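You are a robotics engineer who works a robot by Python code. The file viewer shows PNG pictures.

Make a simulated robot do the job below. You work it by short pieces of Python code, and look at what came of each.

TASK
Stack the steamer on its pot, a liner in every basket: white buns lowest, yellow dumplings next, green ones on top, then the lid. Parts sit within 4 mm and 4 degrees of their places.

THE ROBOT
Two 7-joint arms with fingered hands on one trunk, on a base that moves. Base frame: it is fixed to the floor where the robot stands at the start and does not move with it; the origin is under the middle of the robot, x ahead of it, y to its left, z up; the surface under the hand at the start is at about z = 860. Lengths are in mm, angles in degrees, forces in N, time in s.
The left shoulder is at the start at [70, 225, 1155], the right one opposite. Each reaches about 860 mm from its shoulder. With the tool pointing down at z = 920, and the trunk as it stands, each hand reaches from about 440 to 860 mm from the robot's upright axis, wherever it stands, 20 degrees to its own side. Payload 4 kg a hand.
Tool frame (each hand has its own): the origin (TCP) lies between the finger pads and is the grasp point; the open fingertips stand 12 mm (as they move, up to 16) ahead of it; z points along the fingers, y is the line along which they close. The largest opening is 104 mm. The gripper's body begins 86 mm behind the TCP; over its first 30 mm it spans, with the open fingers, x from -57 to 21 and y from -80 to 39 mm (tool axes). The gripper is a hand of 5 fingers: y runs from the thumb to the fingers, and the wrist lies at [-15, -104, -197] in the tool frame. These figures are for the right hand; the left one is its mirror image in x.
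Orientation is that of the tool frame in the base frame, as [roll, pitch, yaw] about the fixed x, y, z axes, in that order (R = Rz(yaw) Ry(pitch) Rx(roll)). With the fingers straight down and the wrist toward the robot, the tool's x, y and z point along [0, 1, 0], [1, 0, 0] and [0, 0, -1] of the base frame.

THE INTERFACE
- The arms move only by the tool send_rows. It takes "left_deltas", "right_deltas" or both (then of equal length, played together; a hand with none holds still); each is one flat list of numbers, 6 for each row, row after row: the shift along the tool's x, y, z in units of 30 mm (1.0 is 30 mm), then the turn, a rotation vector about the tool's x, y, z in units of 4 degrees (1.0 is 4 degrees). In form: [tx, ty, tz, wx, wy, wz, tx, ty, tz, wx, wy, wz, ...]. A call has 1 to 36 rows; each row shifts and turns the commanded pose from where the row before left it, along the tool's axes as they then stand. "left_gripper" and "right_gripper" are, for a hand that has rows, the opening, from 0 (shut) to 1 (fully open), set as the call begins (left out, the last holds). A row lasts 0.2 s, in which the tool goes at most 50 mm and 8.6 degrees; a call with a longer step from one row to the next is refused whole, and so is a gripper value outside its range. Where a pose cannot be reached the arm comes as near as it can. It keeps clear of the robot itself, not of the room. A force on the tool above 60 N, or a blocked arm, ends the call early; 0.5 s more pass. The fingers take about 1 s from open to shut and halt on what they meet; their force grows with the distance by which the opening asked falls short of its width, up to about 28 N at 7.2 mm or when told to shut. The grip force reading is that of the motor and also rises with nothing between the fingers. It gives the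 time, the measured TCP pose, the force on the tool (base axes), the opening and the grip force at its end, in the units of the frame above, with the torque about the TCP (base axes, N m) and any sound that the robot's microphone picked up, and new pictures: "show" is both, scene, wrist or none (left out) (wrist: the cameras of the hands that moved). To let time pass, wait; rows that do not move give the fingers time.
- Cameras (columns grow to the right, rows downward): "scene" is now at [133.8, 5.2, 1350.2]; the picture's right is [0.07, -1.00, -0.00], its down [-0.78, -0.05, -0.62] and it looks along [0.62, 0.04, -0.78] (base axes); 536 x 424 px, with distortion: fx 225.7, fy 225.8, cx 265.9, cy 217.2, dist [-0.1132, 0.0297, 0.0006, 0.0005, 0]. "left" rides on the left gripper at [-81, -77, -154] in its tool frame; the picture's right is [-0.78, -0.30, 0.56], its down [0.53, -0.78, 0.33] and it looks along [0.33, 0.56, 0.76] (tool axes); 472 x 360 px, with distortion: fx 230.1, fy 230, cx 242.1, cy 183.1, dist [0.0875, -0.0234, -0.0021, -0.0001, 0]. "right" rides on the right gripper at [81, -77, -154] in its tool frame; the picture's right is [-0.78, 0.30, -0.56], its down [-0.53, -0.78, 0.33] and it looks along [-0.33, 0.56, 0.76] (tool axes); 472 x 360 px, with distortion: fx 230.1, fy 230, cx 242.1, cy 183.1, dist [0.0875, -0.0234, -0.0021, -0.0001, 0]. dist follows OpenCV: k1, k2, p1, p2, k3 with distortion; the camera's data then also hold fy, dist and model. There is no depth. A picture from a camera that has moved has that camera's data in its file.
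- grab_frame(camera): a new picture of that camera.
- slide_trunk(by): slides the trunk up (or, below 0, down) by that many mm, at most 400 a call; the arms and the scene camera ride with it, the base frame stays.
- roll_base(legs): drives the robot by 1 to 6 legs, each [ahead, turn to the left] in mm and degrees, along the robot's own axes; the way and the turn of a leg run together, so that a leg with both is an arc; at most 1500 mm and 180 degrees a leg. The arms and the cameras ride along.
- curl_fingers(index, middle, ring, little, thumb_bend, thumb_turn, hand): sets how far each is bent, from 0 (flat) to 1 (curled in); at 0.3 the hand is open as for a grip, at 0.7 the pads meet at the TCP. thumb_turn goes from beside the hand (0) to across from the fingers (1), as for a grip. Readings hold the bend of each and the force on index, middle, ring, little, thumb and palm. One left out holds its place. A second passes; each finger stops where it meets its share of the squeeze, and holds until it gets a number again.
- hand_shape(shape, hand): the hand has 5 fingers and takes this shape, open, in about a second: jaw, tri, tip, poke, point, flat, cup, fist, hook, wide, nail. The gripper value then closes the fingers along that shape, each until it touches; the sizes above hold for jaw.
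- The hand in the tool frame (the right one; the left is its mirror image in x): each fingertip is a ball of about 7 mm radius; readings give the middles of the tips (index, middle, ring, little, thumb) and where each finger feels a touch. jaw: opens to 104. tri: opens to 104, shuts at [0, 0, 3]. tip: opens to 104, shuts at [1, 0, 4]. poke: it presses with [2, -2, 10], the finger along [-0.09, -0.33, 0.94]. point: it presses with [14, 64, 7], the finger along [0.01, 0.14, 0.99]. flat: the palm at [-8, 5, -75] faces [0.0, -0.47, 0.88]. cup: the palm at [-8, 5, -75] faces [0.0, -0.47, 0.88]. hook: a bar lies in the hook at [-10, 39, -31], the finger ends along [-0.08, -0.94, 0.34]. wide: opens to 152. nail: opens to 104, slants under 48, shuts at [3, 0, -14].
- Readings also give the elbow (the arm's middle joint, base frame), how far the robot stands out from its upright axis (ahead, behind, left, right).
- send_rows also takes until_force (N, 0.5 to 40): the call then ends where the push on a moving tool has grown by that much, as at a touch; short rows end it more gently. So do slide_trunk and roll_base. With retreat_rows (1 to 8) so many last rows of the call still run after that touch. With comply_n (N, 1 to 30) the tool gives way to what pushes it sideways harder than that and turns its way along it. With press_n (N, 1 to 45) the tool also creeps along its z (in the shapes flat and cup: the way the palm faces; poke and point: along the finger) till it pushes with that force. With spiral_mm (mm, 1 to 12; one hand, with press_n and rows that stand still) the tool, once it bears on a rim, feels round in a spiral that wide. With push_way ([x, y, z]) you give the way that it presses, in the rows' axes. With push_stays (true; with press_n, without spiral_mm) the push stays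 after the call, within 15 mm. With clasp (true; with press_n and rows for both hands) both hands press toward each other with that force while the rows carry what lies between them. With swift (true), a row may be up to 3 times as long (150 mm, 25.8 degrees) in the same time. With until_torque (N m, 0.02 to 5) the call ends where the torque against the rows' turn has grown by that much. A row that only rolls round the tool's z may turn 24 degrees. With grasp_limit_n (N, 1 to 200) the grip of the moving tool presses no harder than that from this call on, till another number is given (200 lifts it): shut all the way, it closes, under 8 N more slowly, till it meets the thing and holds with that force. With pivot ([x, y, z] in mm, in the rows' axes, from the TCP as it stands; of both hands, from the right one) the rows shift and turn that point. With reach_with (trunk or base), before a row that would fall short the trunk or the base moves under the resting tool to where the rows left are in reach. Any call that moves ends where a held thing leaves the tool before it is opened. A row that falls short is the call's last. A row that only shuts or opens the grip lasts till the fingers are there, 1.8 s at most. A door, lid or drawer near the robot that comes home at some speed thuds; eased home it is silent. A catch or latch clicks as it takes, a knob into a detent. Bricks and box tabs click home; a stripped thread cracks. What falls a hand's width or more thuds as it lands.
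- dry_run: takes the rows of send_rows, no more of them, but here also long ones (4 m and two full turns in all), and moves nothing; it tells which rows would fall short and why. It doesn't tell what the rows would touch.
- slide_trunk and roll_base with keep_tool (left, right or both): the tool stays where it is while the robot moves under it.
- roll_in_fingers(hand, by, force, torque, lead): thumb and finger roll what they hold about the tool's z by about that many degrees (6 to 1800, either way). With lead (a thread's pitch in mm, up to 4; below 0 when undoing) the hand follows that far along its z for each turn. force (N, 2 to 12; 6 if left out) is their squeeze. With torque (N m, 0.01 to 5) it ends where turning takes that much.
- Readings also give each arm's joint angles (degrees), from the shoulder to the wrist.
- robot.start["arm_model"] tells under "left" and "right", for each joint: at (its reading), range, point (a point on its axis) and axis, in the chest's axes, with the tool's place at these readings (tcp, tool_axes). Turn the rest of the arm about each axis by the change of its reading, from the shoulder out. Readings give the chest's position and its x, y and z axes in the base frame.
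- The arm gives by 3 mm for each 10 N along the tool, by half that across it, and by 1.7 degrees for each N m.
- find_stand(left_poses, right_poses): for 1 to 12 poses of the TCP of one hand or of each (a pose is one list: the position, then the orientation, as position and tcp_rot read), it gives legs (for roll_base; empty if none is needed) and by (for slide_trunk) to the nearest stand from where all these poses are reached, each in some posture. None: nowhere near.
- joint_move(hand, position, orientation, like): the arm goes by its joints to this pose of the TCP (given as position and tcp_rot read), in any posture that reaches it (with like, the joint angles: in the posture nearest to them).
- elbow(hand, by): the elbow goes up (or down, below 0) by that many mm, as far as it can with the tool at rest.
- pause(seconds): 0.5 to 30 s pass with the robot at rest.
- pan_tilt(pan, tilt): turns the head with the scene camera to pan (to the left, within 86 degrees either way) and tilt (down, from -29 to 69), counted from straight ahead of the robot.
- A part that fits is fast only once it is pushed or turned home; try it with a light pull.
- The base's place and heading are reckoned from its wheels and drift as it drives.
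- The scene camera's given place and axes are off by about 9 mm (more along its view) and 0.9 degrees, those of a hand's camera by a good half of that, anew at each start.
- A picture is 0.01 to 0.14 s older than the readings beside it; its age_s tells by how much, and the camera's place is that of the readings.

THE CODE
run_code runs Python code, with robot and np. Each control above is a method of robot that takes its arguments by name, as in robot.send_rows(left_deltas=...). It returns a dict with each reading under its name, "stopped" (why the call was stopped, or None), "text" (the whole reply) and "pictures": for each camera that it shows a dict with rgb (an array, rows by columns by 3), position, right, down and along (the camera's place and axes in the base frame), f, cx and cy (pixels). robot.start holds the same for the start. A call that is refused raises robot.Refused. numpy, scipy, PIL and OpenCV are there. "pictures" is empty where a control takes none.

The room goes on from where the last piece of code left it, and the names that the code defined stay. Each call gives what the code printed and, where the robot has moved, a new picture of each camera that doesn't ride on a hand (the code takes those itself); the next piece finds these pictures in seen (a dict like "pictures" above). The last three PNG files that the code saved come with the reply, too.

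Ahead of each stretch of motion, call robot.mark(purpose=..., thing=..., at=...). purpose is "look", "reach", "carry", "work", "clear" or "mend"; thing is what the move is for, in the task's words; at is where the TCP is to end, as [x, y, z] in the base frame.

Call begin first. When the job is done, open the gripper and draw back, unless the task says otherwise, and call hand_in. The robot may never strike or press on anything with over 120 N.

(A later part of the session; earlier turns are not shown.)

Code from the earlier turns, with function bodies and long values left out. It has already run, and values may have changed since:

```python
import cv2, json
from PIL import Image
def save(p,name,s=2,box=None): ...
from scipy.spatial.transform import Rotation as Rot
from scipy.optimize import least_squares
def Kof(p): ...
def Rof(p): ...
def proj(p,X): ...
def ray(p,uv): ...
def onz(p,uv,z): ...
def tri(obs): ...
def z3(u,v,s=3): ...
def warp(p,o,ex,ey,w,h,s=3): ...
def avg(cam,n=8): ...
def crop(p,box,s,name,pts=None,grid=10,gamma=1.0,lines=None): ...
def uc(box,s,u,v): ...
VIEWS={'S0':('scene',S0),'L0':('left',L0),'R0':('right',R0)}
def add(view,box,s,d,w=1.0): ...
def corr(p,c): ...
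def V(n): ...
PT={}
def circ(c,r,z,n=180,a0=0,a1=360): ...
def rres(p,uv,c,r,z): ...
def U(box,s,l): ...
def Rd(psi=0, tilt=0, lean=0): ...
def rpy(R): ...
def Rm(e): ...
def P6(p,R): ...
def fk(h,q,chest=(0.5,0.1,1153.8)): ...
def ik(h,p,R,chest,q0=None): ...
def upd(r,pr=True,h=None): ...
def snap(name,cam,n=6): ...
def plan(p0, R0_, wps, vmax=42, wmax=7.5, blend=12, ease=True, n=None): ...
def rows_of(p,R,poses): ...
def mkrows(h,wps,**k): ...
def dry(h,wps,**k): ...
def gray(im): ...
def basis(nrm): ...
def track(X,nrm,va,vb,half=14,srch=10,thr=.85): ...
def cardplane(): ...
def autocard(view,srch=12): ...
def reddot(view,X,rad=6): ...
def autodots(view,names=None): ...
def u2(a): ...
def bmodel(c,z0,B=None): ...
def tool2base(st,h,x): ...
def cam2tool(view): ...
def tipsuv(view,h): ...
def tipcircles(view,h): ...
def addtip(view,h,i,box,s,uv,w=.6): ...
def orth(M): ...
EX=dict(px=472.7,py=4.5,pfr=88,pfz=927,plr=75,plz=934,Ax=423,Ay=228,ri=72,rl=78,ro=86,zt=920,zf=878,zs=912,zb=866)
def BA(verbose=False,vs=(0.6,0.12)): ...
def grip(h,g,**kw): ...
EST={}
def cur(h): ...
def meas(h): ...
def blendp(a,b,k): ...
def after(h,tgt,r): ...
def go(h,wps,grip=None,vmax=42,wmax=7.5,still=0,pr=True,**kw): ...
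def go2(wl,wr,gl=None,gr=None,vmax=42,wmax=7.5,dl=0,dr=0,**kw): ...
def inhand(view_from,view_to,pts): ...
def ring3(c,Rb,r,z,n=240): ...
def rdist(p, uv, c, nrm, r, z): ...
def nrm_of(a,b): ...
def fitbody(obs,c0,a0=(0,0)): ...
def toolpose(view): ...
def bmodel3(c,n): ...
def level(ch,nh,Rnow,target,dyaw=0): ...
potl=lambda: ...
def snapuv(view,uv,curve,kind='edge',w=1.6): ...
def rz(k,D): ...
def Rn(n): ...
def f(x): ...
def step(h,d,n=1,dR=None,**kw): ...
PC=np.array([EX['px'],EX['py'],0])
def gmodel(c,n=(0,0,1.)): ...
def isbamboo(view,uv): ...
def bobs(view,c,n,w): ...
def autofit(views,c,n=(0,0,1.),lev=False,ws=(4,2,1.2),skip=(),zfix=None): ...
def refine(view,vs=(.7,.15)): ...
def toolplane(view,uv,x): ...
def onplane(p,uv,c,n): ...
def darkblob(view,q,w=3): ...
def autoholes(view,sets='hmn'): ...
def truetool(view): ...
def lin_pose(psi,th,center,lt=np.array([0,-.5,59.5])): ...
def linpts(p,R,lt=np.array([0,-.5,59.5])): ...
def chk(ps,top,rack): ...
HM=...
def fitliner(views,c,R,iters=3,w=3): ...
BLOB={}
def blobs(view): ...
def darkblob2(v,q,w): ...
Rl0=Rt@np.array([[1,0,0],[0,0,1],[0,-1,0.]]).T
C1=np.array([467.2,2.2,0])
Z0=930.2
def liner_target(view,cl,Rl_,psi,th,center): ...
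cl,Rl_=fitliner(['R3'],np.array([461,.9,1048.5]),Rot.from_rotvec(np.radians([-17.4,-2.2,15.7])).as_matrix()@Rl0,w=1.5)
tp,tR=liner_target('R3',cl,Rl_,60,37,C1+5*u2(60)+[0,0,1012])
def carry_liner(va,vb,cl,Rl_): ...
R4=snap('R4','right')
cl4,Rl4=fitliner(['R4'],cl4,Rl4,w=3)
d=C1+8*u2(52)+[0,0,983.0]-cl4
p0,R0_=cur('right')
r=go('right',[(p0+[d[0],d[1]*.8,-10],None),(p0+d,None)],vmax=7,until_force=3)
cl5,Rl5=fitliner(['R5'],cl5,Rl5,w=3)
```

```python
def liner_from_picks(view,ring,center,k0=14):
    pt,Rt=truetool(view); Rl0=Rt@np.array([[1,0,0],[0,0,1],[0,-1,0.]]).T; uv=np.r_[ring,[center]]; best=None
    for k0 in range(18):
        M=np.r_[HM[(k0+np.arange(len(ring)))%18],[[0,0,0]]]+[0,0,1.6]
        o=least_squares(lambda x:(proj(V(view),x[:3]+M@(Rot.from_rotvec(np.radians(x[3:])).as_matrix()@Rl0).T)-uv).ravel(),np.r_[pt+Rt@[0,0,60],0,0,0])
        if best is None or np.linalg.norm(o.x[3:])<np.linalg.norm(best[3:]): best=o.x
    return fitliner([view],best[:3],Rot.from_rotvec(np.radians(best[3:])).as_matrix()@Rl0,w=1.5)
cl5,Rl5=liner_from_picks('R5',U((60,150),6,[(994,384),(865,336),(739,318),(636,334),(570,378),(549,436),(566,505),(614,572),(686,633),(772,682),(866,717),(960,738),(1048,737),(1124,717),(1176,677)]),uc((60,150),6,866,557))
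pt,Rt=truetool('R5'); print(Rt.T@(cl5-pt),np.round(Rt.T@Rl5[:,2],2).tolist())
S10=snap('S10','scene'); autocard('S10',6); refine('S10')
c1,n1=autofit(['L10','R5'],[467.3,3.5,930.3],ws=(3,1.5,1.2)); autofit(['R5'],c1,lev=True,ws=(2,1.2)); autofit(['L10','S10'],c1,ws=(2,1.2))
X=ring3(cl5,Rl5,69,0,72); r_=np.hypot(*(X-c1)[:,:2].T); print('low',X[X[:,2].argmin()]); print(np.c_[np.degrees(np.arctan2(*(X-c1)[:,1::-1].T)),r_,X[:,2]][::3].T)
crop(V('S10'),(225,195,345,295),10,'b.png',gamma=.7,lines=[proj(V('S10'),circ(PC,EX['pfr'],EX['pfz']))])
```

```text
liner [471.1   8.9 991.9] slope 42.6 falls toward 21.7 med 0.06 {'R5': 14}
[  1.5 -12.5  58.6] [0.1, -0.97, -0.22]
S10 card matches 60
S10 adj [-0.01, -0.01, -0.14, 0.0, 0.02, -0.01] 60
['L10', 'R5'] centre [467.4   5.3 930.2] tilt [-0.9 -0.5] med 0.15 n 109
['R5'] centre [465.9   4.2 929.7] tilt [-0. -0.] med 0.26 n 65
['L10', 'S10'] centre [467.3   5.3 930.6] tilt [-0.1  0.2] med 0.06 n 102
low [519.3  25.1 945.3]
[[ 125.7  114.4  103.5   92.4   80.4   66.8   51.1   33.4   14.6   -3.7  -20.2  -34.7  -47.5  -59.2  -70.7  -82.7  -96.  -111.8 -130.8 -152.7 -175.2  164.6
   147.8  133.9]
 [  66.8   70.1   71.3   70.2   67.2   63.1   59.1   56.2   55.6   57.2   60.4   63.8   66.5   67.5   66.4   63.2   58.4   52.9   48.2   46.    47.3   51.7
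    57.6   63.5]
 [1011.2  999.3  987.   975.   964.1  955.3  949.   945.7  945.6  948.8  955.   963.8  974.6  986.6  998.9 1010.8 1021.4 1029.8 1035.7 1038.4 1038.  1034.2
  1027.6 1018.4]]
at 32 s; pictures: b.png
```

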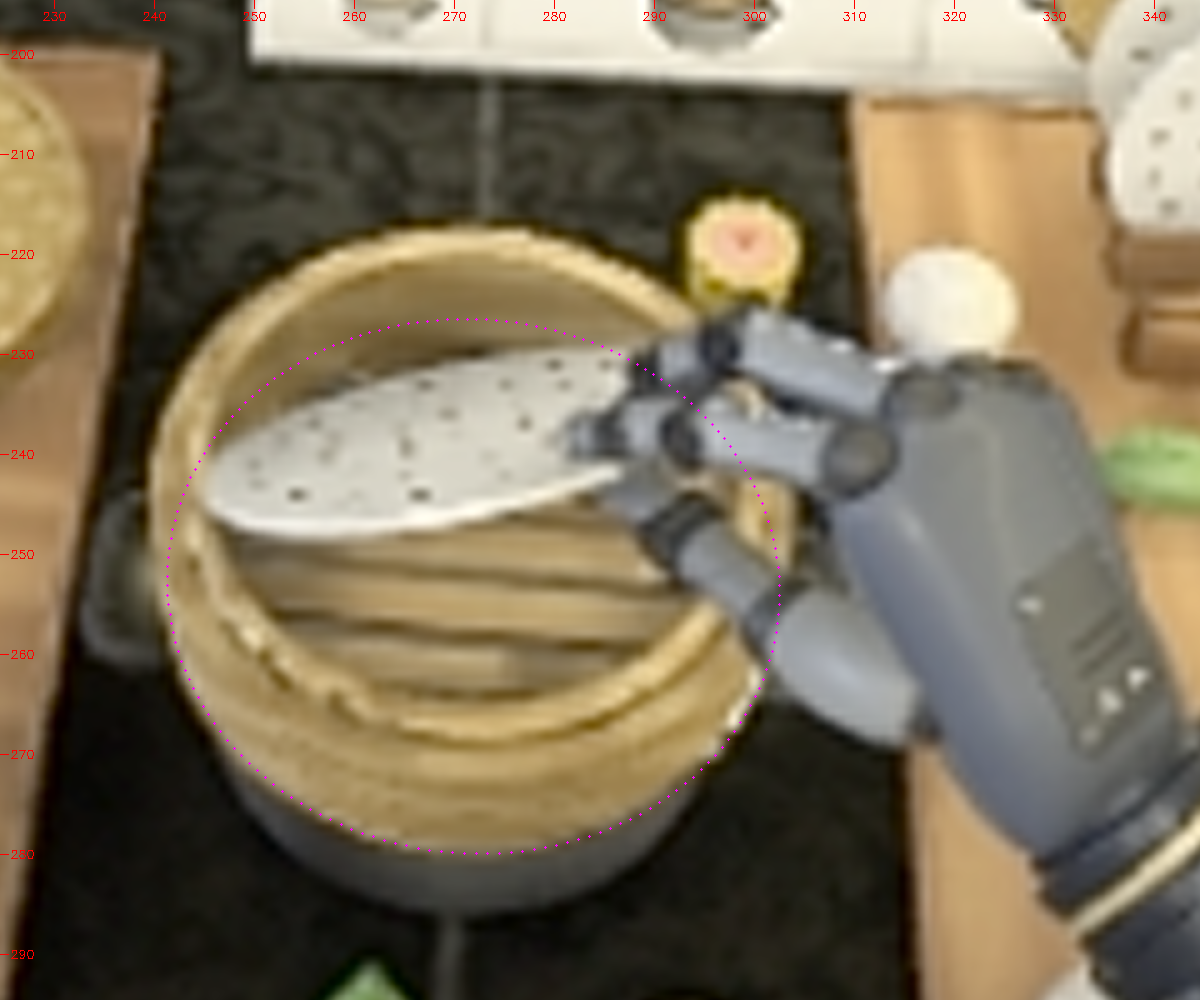

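```python
C1=np.array([467.2,4.2,0])
EST['right']=truetool('R5')
tp,tR=liner_target('R5',cl5,Rl5,56,36,C1+6*u2(56)+[0,0,941.7+69*np.sin(np.radians(36))+0.5]); print(tp,rpy(tR),'wrist',tp+tR@[-15,-104,-197],'thumb IP',tp+tR@[0,-19,-21.5])
p0,R0_=cur('right'); pt,Rt=truetool('R5'); lt=Rt.T@(cl5-pt); Rlt=Rt.T@Rl5
for p,R in plan(p0,R0_,[(tp,tR)],vmax=8,wmax=5):
    X=ring3(p+R@lt,R@Rlt,69,0,72); r_=np.hypot(*(X-C1)[:,:2].T); print(p,round(X[:,2].min(),1),round(r_[X[:,2]<985].max(),1))
```

```text
[ 443.3  -31.2 1017.6] [113.5   5.4 148.1] wrist [ 340.  -228.6 1002.4] thumb IP [ 429.6  -54.9 1008.8]
[ 444.6  -31.5 1026.7] 945.3 72.1
[ 444.3  -31.4 1024.7] 945.2 71.7
[ 444.   -31.4 1022.6] 944.8 71.2
[ 443.7  -31.3 1020.5] 944.0 70.6
[ 443.4  -31.3 1018.4] 942.8 70.0
[ 443.3  -31.2 1017.6] 942.2 69.7
at 32 s; pictures: none, as the robot has not moved
```

```python
r=go('right',[(tp,tR)],vmax=8,wmax=5,until_force=4); print(r['right_fingertips'])
R6=snap('R6','right'); L11=snap('L11','left'); S11=snap('S11','scene')
for v in ('R6','L11','S11'): autocard(v,8); refine(v)
def liner_search(view,cl,Rl_):
    # try several in-hand turns about the pinch, keep the one that explains most holes
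    pt,Rt=truetool(view); B=blobs(view); p=V(view); best=(-1,)
    from scipy.spatial import cKDTree
    T=cKDTree(B)
    for ax in np.arange(-24,24.1,1.5):
        for az in np.arange(-30,30.1,2):
            for ay in (-6,-3,0,3,6):
                D=Rt@Rot.from_rotvec(np.radians([ax,ay,az])).as_matrix()@Rt.T; o_=pt+Rt@[0,0,3]; c=o_+D@(cl-o_); R=D@Rl_
                d=T.query(proj(p,c+(HM+[0,0,1.6])@R.T))[0]; s=np.exp(-d**2/4).sum()
                if s>best[0]: best=(s,c,R)
    print('score',round(best[0],1)); return fitliner([view],best[1],best[2],w=2.5)
cl5,Rl5=liner_search('R5',*carry_liner('R4','R5',cl4,Rl4))
cl6,Rl6=liner_search('R6',*carry_liner('R5','R6',cl5,Rl5))
c1,n1=autofit(['L11','S11'],[467.3,5,930.3],ws=(2,1.2))
def liner_gap(cl,Rl_,c1):
    X=ring3(cl,Rl_,69,0,72); r_=np.hypot(*(X-c1)[:,:2].T); lo=X[X[:,2].argmin()]; m=X[:,2]<c1[2]+55
    print('low edge',lo,'r',round(r_[X[:,2].argmin()],1),'max r under rim',round(r_[m].max(),1),'at',round(np.degrees(np.arctan2(*(X-c1)[m][r_[m].argmax(),1::-1]))),'offset',(cl-c1)[:2])
liner_gap(cl6,Rl6,c1)
crop(V('R6'),(60,150,330,360),5,'a.png',lines=[proj(V('R6'),l) for l in gmodel(c1)[:1]]+[proj(V('R6'),ring3(cl6,Rl6,69,1.6))])
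crop(V('S11'),(225,195,345,295),9,'b.png',gamma=.7)
```

```text
t 33.9 stopped: None
  right [444.3, -30.7, 1019.0] [113.2, 5.5, 148.0] F [0.3, 0.6, -0.1] T [-0.01, 0.01, -0.01] w 0.0 gf 24.1 ff [13.3, 9.4, 0.1, 0.1, 22.9, 0.0] elb [135.3, -457.0, 1057.7]
   right_touch [[7.9, 2.7, 4.3], [-10.0, -0.9, 2.1], None, None, [1.4, -2.1, 3.1]]
[[7.6, 7.1, 3.9], [-9.7, 5.2, 2.8], [-24.9, -5.3, -66.0], [-36.5, -4.8, -70.3], [2.0, -6.1, 1.3]]
R6 card matches 10
R6 adj [0.31, 0.13, -0.05, -0.06, 0.19, 0.0] 10
L11 card matches 33
L11 adj [0.13, -0.22, 0.18, 0.06, 0.09, 0.02] 33
S11 card matches 59
S11 adj [0.01, -0.02, -0.09, -0.0, 0.02, -0.01] 59
score 8.8
liner [471.1   8.9 991.9] slope 42.6 falls toward 21.7 med 0.06 {'R5': 14}
score 5.2
liner [462.9  -6.8 969.2] slope 60.1 falls toward 42.1 med 0.28 {'R6': 8}
['L11', 'S11'] centre [467.2   5.5 930.7] tilt [-0.1 -0. ] med 0.06 n 90
low edge [490.3  14.  909.5] r 24.6 max r under rim 76.3 at -58 offset [ -4.3 -12.3]
at 34 s; pictures: scene, a.png, b.png
```

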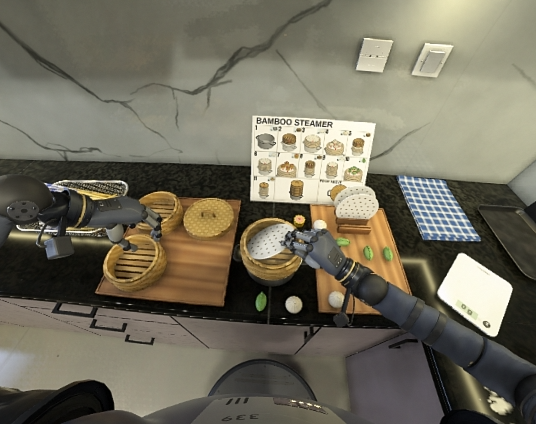

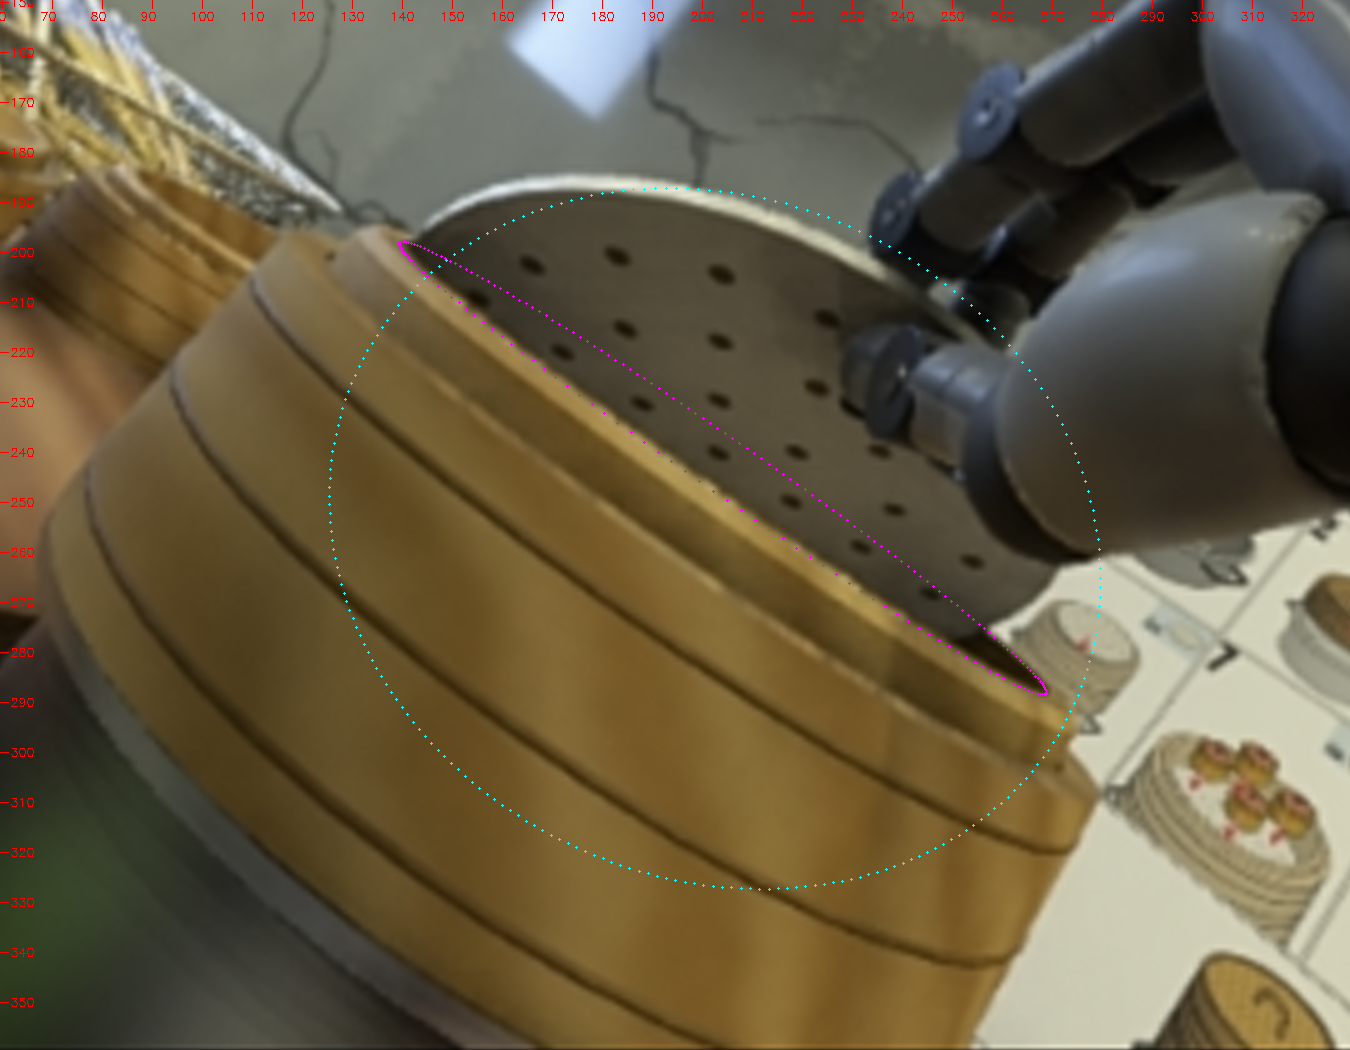

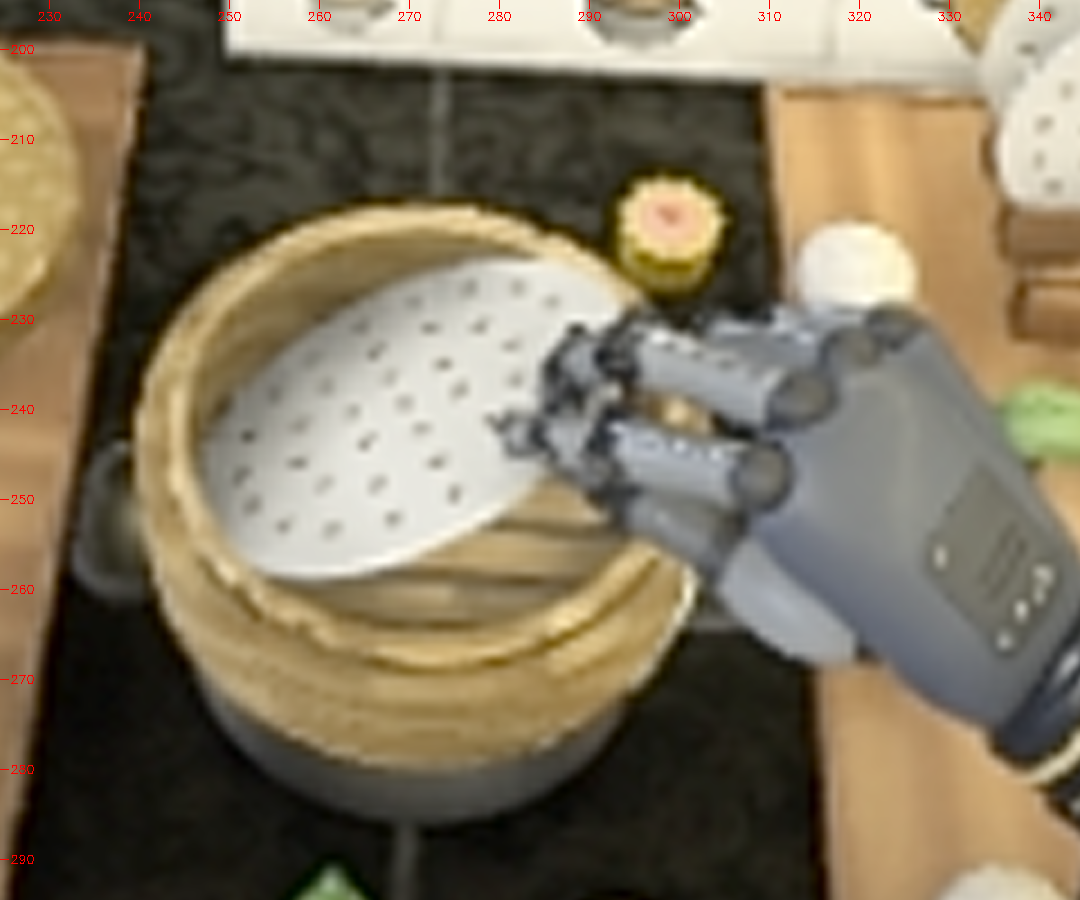

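```python
def blobs(view):
    if view not in BLOB:
        g=np.log(gray(VIEWS[view][1]['rgb'])+8)*100; g=cv2.GaussianBlur(g,(0,0),.6); bh=cv2.morphologyEx(g,cv2.MORPH_BLACKHAT,cv2.getStructuringElement(cv2.MORPH_ELLIPSE,(7,7)))
        mx=cv2.dilate(bh,np.ones((3,3))); ys,xs=np.nonzero((bh==mx)&(bh>10)); out=[]
        for y,x in zip(ys,xs):
            if 5<x<g.shape[1]-6 and 5<y<g.shape[0]-6:
                P=bh[y-4:y+5,x-4:x+5]; W_=np.clip(P-.5*bh[y,x],0,None); lab=cv2.connectedComponents((W_>0).astype(np.uint8))[1]; W_*=lab==lab[4,4]
                if (W_>0).sum()>28 or W_[0].any() or W_[-1].any() or W_[:,0].any() or W_[:,-1].any(): continue
                yy,xx=np.mgrid[-4:5,-4:5]; out.append([x+(W_*xx).sum()/W_.sum(),y+(W_*yy).sum()/W_.sum()])
        BLOB[view]=np.array(out)
    return BLOB[view]
BLOB.clear()
cl6,Rl6=liner_search('R6',*carry_liner('R5','R6',cl5,Rl5)); liner_gap(cl6,Rl6,c1)
cl6b,Rl6b=fitliner(['R6','L11','S11'],cl6,Rl6,w=1.5); liner_gap(cl6b,Rl6b,c1)
crop(V('L11'),(220,0,400,120),6,'b.png',lines=[proj(V('L11'),l) for l in gmodel(c1)[:1]]+[proj(V('L11'),ring3(cl6,Rl6,69,-1.6))])
```

```text
score 15.4
liner [471.2  11.7 984.8] slope 34.1 falls toward 54.5 med 0.06 {'R6': 19}
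low edge [506.6  56.5 946. ] r 64.5 max r under rim 70.5 at 125 offset [4.1 6.2]
liner [470.4  11.1 984.8] slope 34.0 falls toward 54.7 med 0.07 {'R6': 19, 'L11': 29, 'S11': 25}
low edge [505.8  56.  946.2] r 63.6 max r under rim 70.4 at 126 offset [3.3 5.6]
at 34 s; pictures: b.png
```

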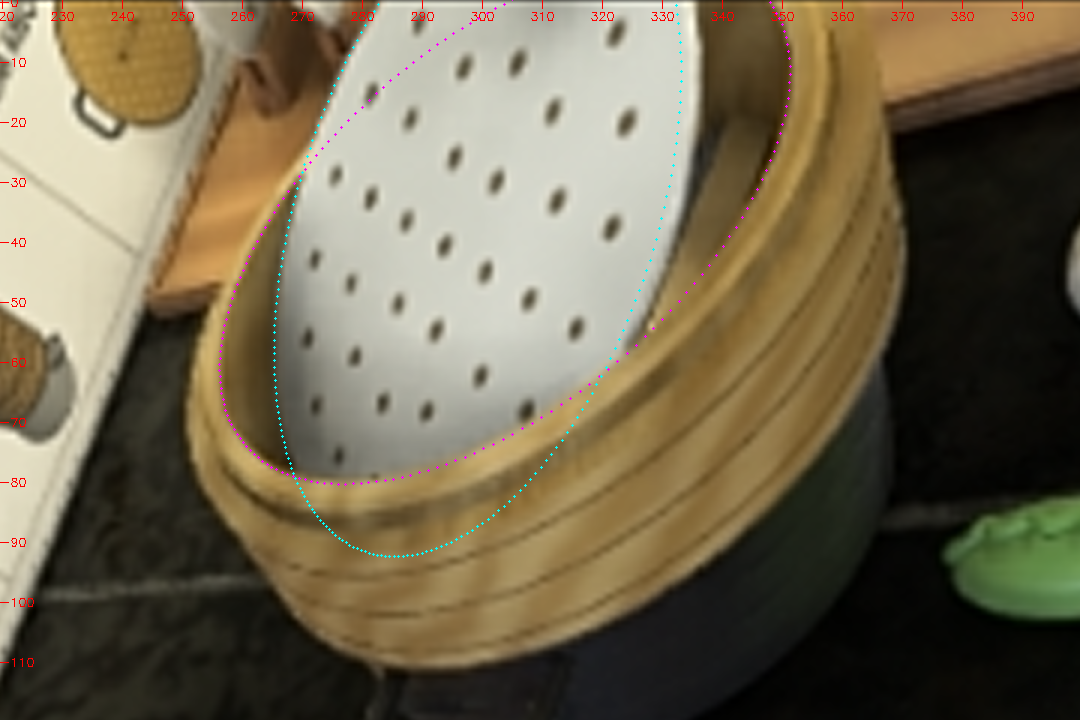

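```python
EST['right']=truetool('R6'); p0,R0_=cur('right')
def slipout(psi):
    p0,R0_=cur('right'); u=-u2(psi)
    ps=[(p0,R0_),(p0+40*u+[0,0,0],R0_),(p0+66*u+[0,0,8],R0_),(p0+76*u+[0,0,20],R0_)]
    robot.mark(purpose='clear',thing='liner',at=ps[-1][0].tolist())
    r=upd(robot.send_rows(right_deltas=rows_of(p0,R0_,ps),right_gripper=0.13),True,'right'); after('right',ps[-1],r); return r
r=grip('right',0.13); R7=snap('R7','right')
cl7,Rl7=liner_search('R7',*carry_liner('R6','R7',cl6,Rl6)); liner_gap(cl7,Rl7,c1)
crop(V('R7'),(60,150,330,360),5,'a.png',lines=[proj(V('R7'),ring3(cl7,Rl7,69,1.6))])
```

```text
t 35.4 stopped: None
  right [444.4, -30.7, 1018.8] [113.3, 5.5, 148.2] F [-0.4, 0.0, 0.2] T [-0.01, 0.0, 0.01] w 11.7 gf 0.0 ff [0.0, 0.1, 0.1, 0.0, 0.2, 0.1] elb [135.3, -457.0, 1057.7]
   tips [[7.9, 14.0, 4.0], [-8.5, 12.9, 4.0], [-25.8, -6.9, -57.4], [-36.2, -8.8, -62.5], [-0.8, -15.6, 2.9]]
score 7.4
liner [471.3  13.1 981. ] slope 30.9 falls toward 59.8 med 0.06 {'R7': 17}
low edge [501.5  63.9 945.5] r 67.8 max r under rim 71.2 at 122 offset [4.1 7.6]
at 35 s; pictures: scene, a.png
```

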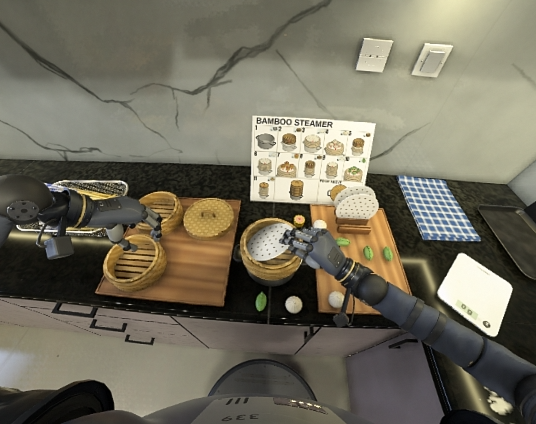

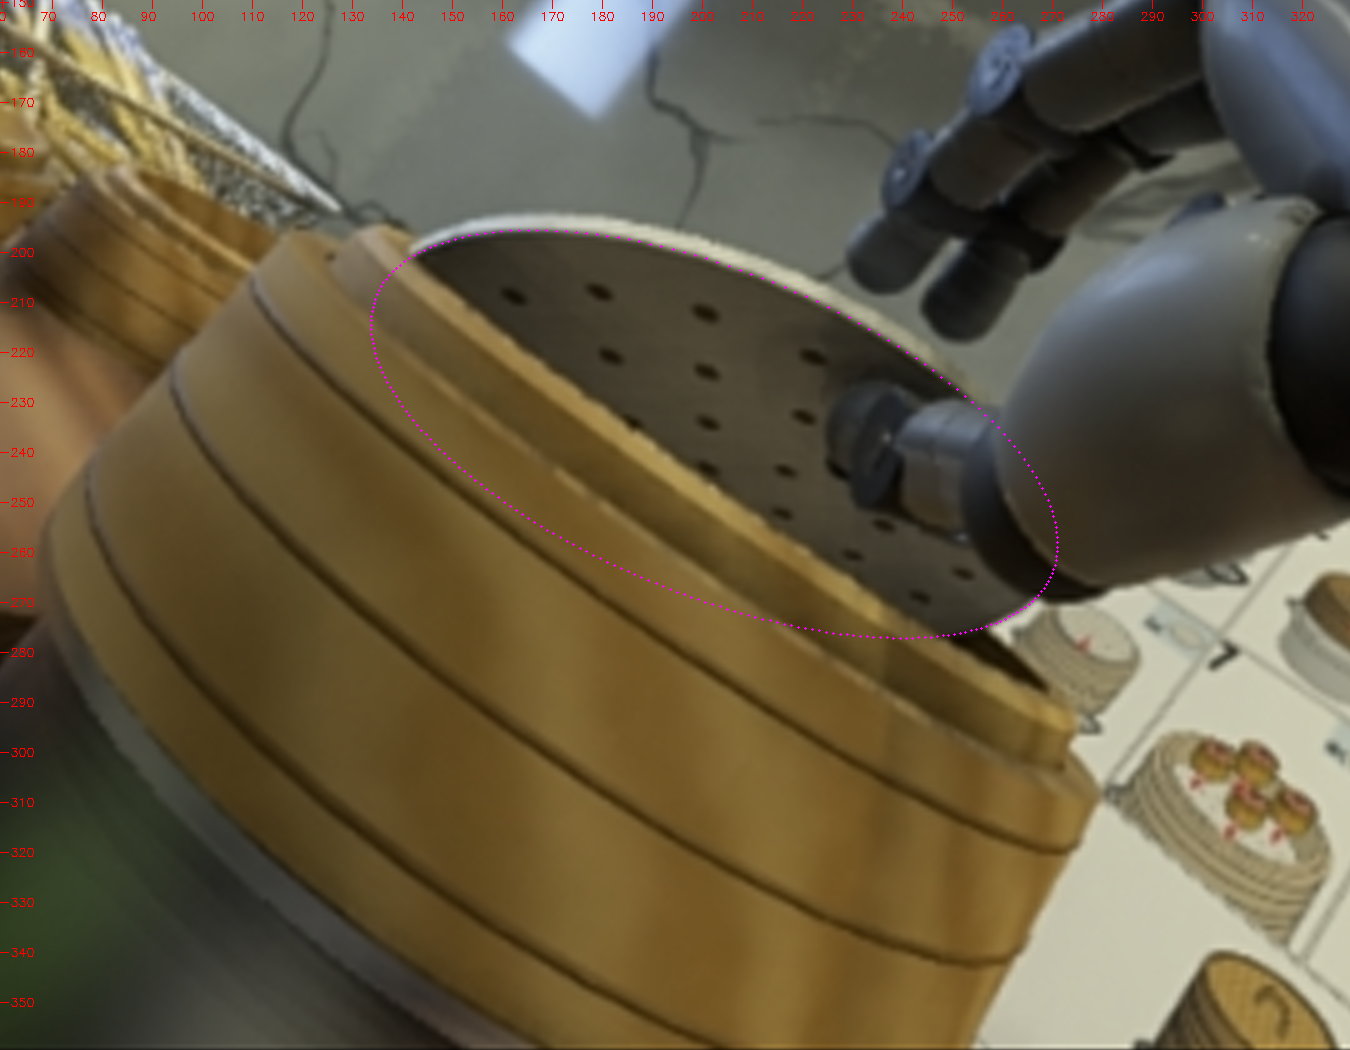

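```python
def slipout(psi):
    p0,R0_=cur('right'); u=-u2(psi)
    ps=[(p0+48*u+[0,0,-1],R0_),(p0+70*u+[0,0,12],R0_),(p0+76*u+[0,0,28],R0_)]
    robot.mark(purpose='clear',thing='liner',at=ps[-1][0].tolist())
    r=upd(robot.send_rows(right_deltas=rows_of(p0,R0_,ps)),True,'right'); after('right',ps[-1],r); return r
r=slipout(58); print(r['text'][:200])
L12=snap('L12','left'); S12=snap('S12','scene'); R8=snap('R8','right')
for v in ('L12','S12','R8'): autocard(v,8); refine(v)
c1,n1=autofit(['L12','S12'],[467.3,5,930.3],ws=(2,1.2))
crop(V('L12'),(220,0,400,120),6,'a.png',lines=[proj(V('L12'),circ(c1,69,947.5))])
crop(V('S12'),(225,195,345,295),9,'b.png',gamma=.9,lines=[proj(V('S12'),circ(c1,69,947.5))])
```

```text
t 36.5 stopped: None
  right [403.2, -94.0, 1046.4] [113.4, 5.5, 148.1] F [0.5, 0.3, 0.5] T [0.0, 0.02, -0.01] w 11.6 gf 0.1 ff [0.1, 0.0, 0.0, 0.0, 0.0, 0.1] elb [94.6, -508.7, 1117.7]
time: 36.5
left_position: [386.2, 290.0, 1074.8]
left_tcp_rot: [179.7, 0.2, 45.2]
left_ft_force: [0.0, 0.0, -0.3]
left_ft_torque: [-0.01, 0.02, -0.03]
left_width: 35.1
left_gripper_force: 0.1
left_sha
L12 card matches 33
L12 adj [0.12, -0.2, 0.26, 0.04, 0.11, 0.0] 33
S12 card matches 60
S12 adj [-0.01, -0.03, -0.05, -0.0, 0.01, -0.03] 60
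R8 card matches 21
R8 adj [0.17, -0.08, 0.59, 0.12, 0.08, -0.0] 21
['L12', 'S12'] centre [467.5   5.  930.5] tilt [-0.5  0.2] med 0.06 n 105
at 36 s; pictures: scene, a.png, b.png
```

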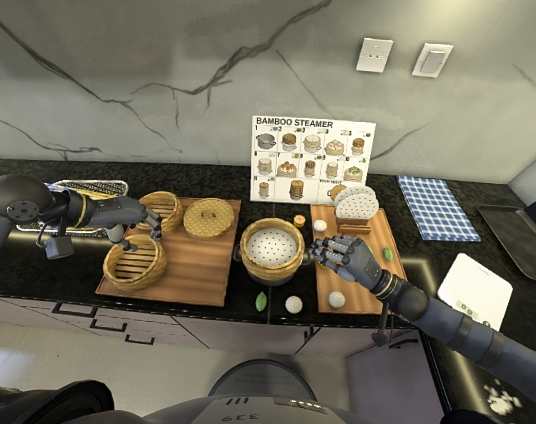

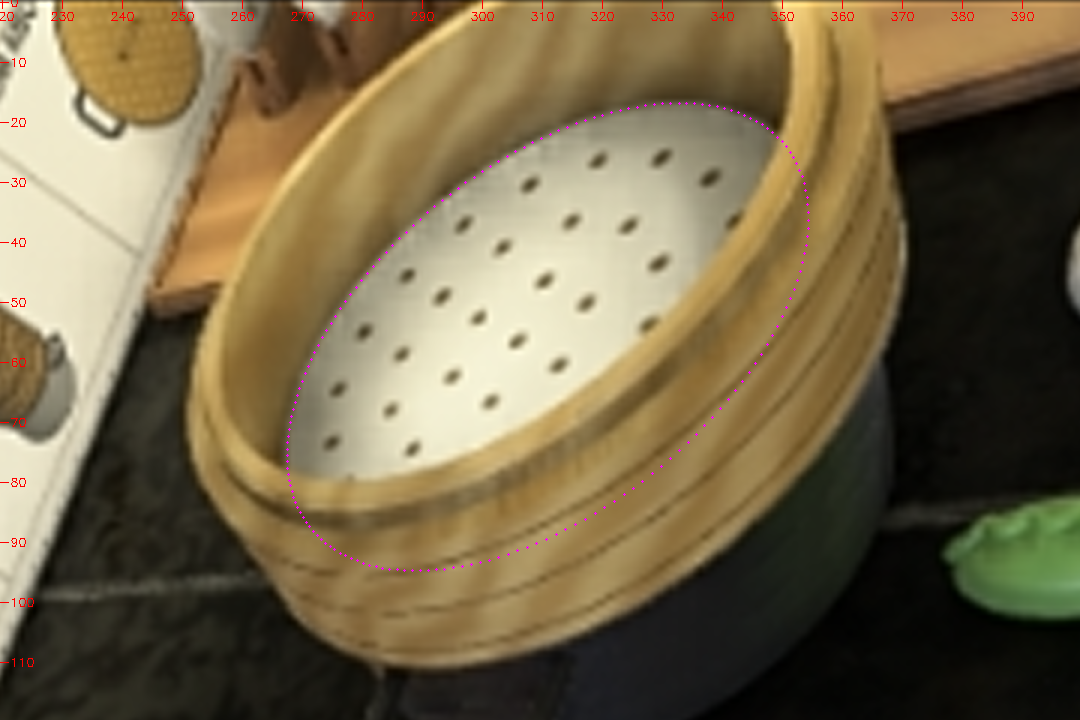

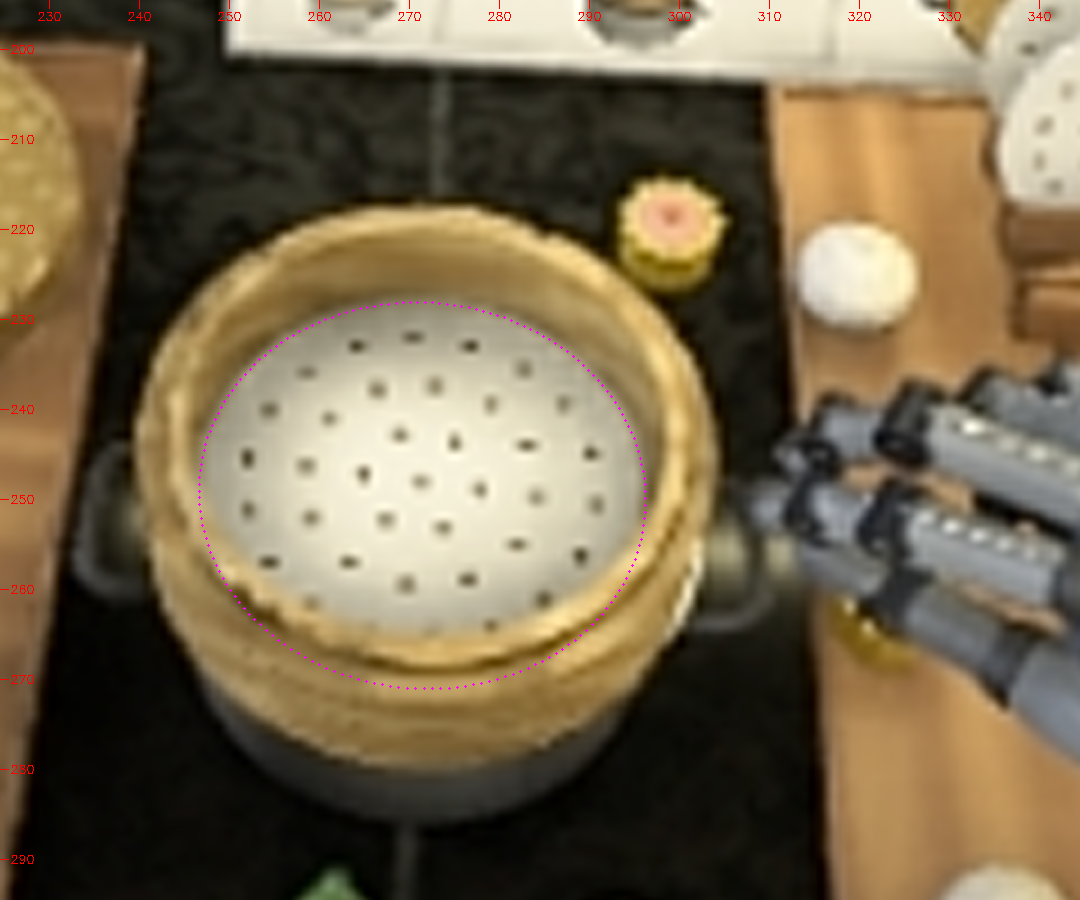

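```python
from scipy.spatial import cKDTree
def flatliner(views,c):
    best=(-1,)
    for a in range(0,60,1):
        for dx in (-2,0,2):
            for dy in (-2,0,2):
                R=Rot.from_euler('z',a,degrees=True).as_matrix(); cc=c+[dx,dy,0]
                s=sum(np.exp(-cKDTree(blobs(v)).query(proj(V(v),cc+(HM+[0,0,1.6])@R.T))[0]**2/1.5).sum() for v in views)
                if s>best[0]: best=(s,cc,R)
    return fitliner(views,best[1],best[2],w=1.8)
lin1,Rlin1=flatliner(['L12','S12'],np.array([467.5,5,946.]))
cc,cn=cardplane(); cex,cey,_=basis(cn); co=PT['cTL']-cn*((PT['cTL']-cc)@cn)
print(np.round(cex,4).tolist(),(PT['cTR']-PT['cTL']),(PT['cBL']-PT['cTL']))
def panel(u0,v0,w,h,s=10,top=5):
    X=co+(u0+w/2)*cex+(v0+h/2)*cey; L=[]
    for v in VIEWS:
        p=V(v)
        if (X-p['position'])@p['along']/np.linalg.norm(X-p['position'])<.6: continue
        q=proj(p,[co+(u0+a*w)*cex+(v0+b*h)*cey for a in(.1,.9) for b in (.2,.85)]); H_,W_=p['rgb'].shape[:2]
        if q.min()<0 or q[:,0].max()>W_ or q[:,1].max()>H_: continue
        J=np.array([q[2]-q[0],q[1]-q[0]])/np.array([[.8*w],[.65*h]]); L.append((np.linalg.svd(J)[1].min(),v))
    L.sort(reverse=True); print(L[:8])
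    return [(v,warp(V(v),co+u0*cex+v0*cey,cex,cey,w,h,s)) for _,v in L[:top]]
PAN={4:(249,40,84,90),7:(88,128,84,90),10:(330,128,84,90)}
for k,nm in zip(PAN,'abc'):
    ims=panel(*PAN[k],s=7,top=6); ims=[i for v,i in ims]
    Image.fromarray(np.vstack([np.hstack(ims[:3]),np.hstack(ims[3:6])])).save(nm+'.png')
```

```text
liner [467.7   5.4 946. ] slope 0.2 falls toward -55.4 med 0.08 {'L12': 26, 'S12': 36}
[0.0042, -1.0, -0.0024] [   1.7 -419.2   -0. ] [-148.5    1.3 -264.1]
[(0.44281685763347517, 'L6'), (0.44161408671016633, 'L5'), (0.44037659987575956, 'R8'), (0.4312543844165142, 'L4'), (0.424889771190172, 'R4'), (0.4160071498444593, 'R5'), (0.3231326129293142, 'S0'), (0.2844636369450741, 'S7')]
[(0.6075485659212122, 'L0'), (0.4832893117505356, 'L6'), (0.48213138940536504, 'R7'), (0.48174917504506515, 'L5'), (0.4816146668690253, 'R6'), (0.478913757465988, 'R3'), (0.4697609778518746, 'L4'), (0.4526115953548977, 'L3')]
[(0.744903981395455, 'R2'), (0.6821437858681965, 'R1'), (0.5489930773977314, 'R4'), (0.5395876115708986, 'R5'), (0.44601715942487247, 'R0'), (0.397035512616873, 'L6'), (0.3955279184900951, 'L5'), (0.38696179418778165, 'L4')]
at 36 s; pictures: a.png, b.png, c.png
```

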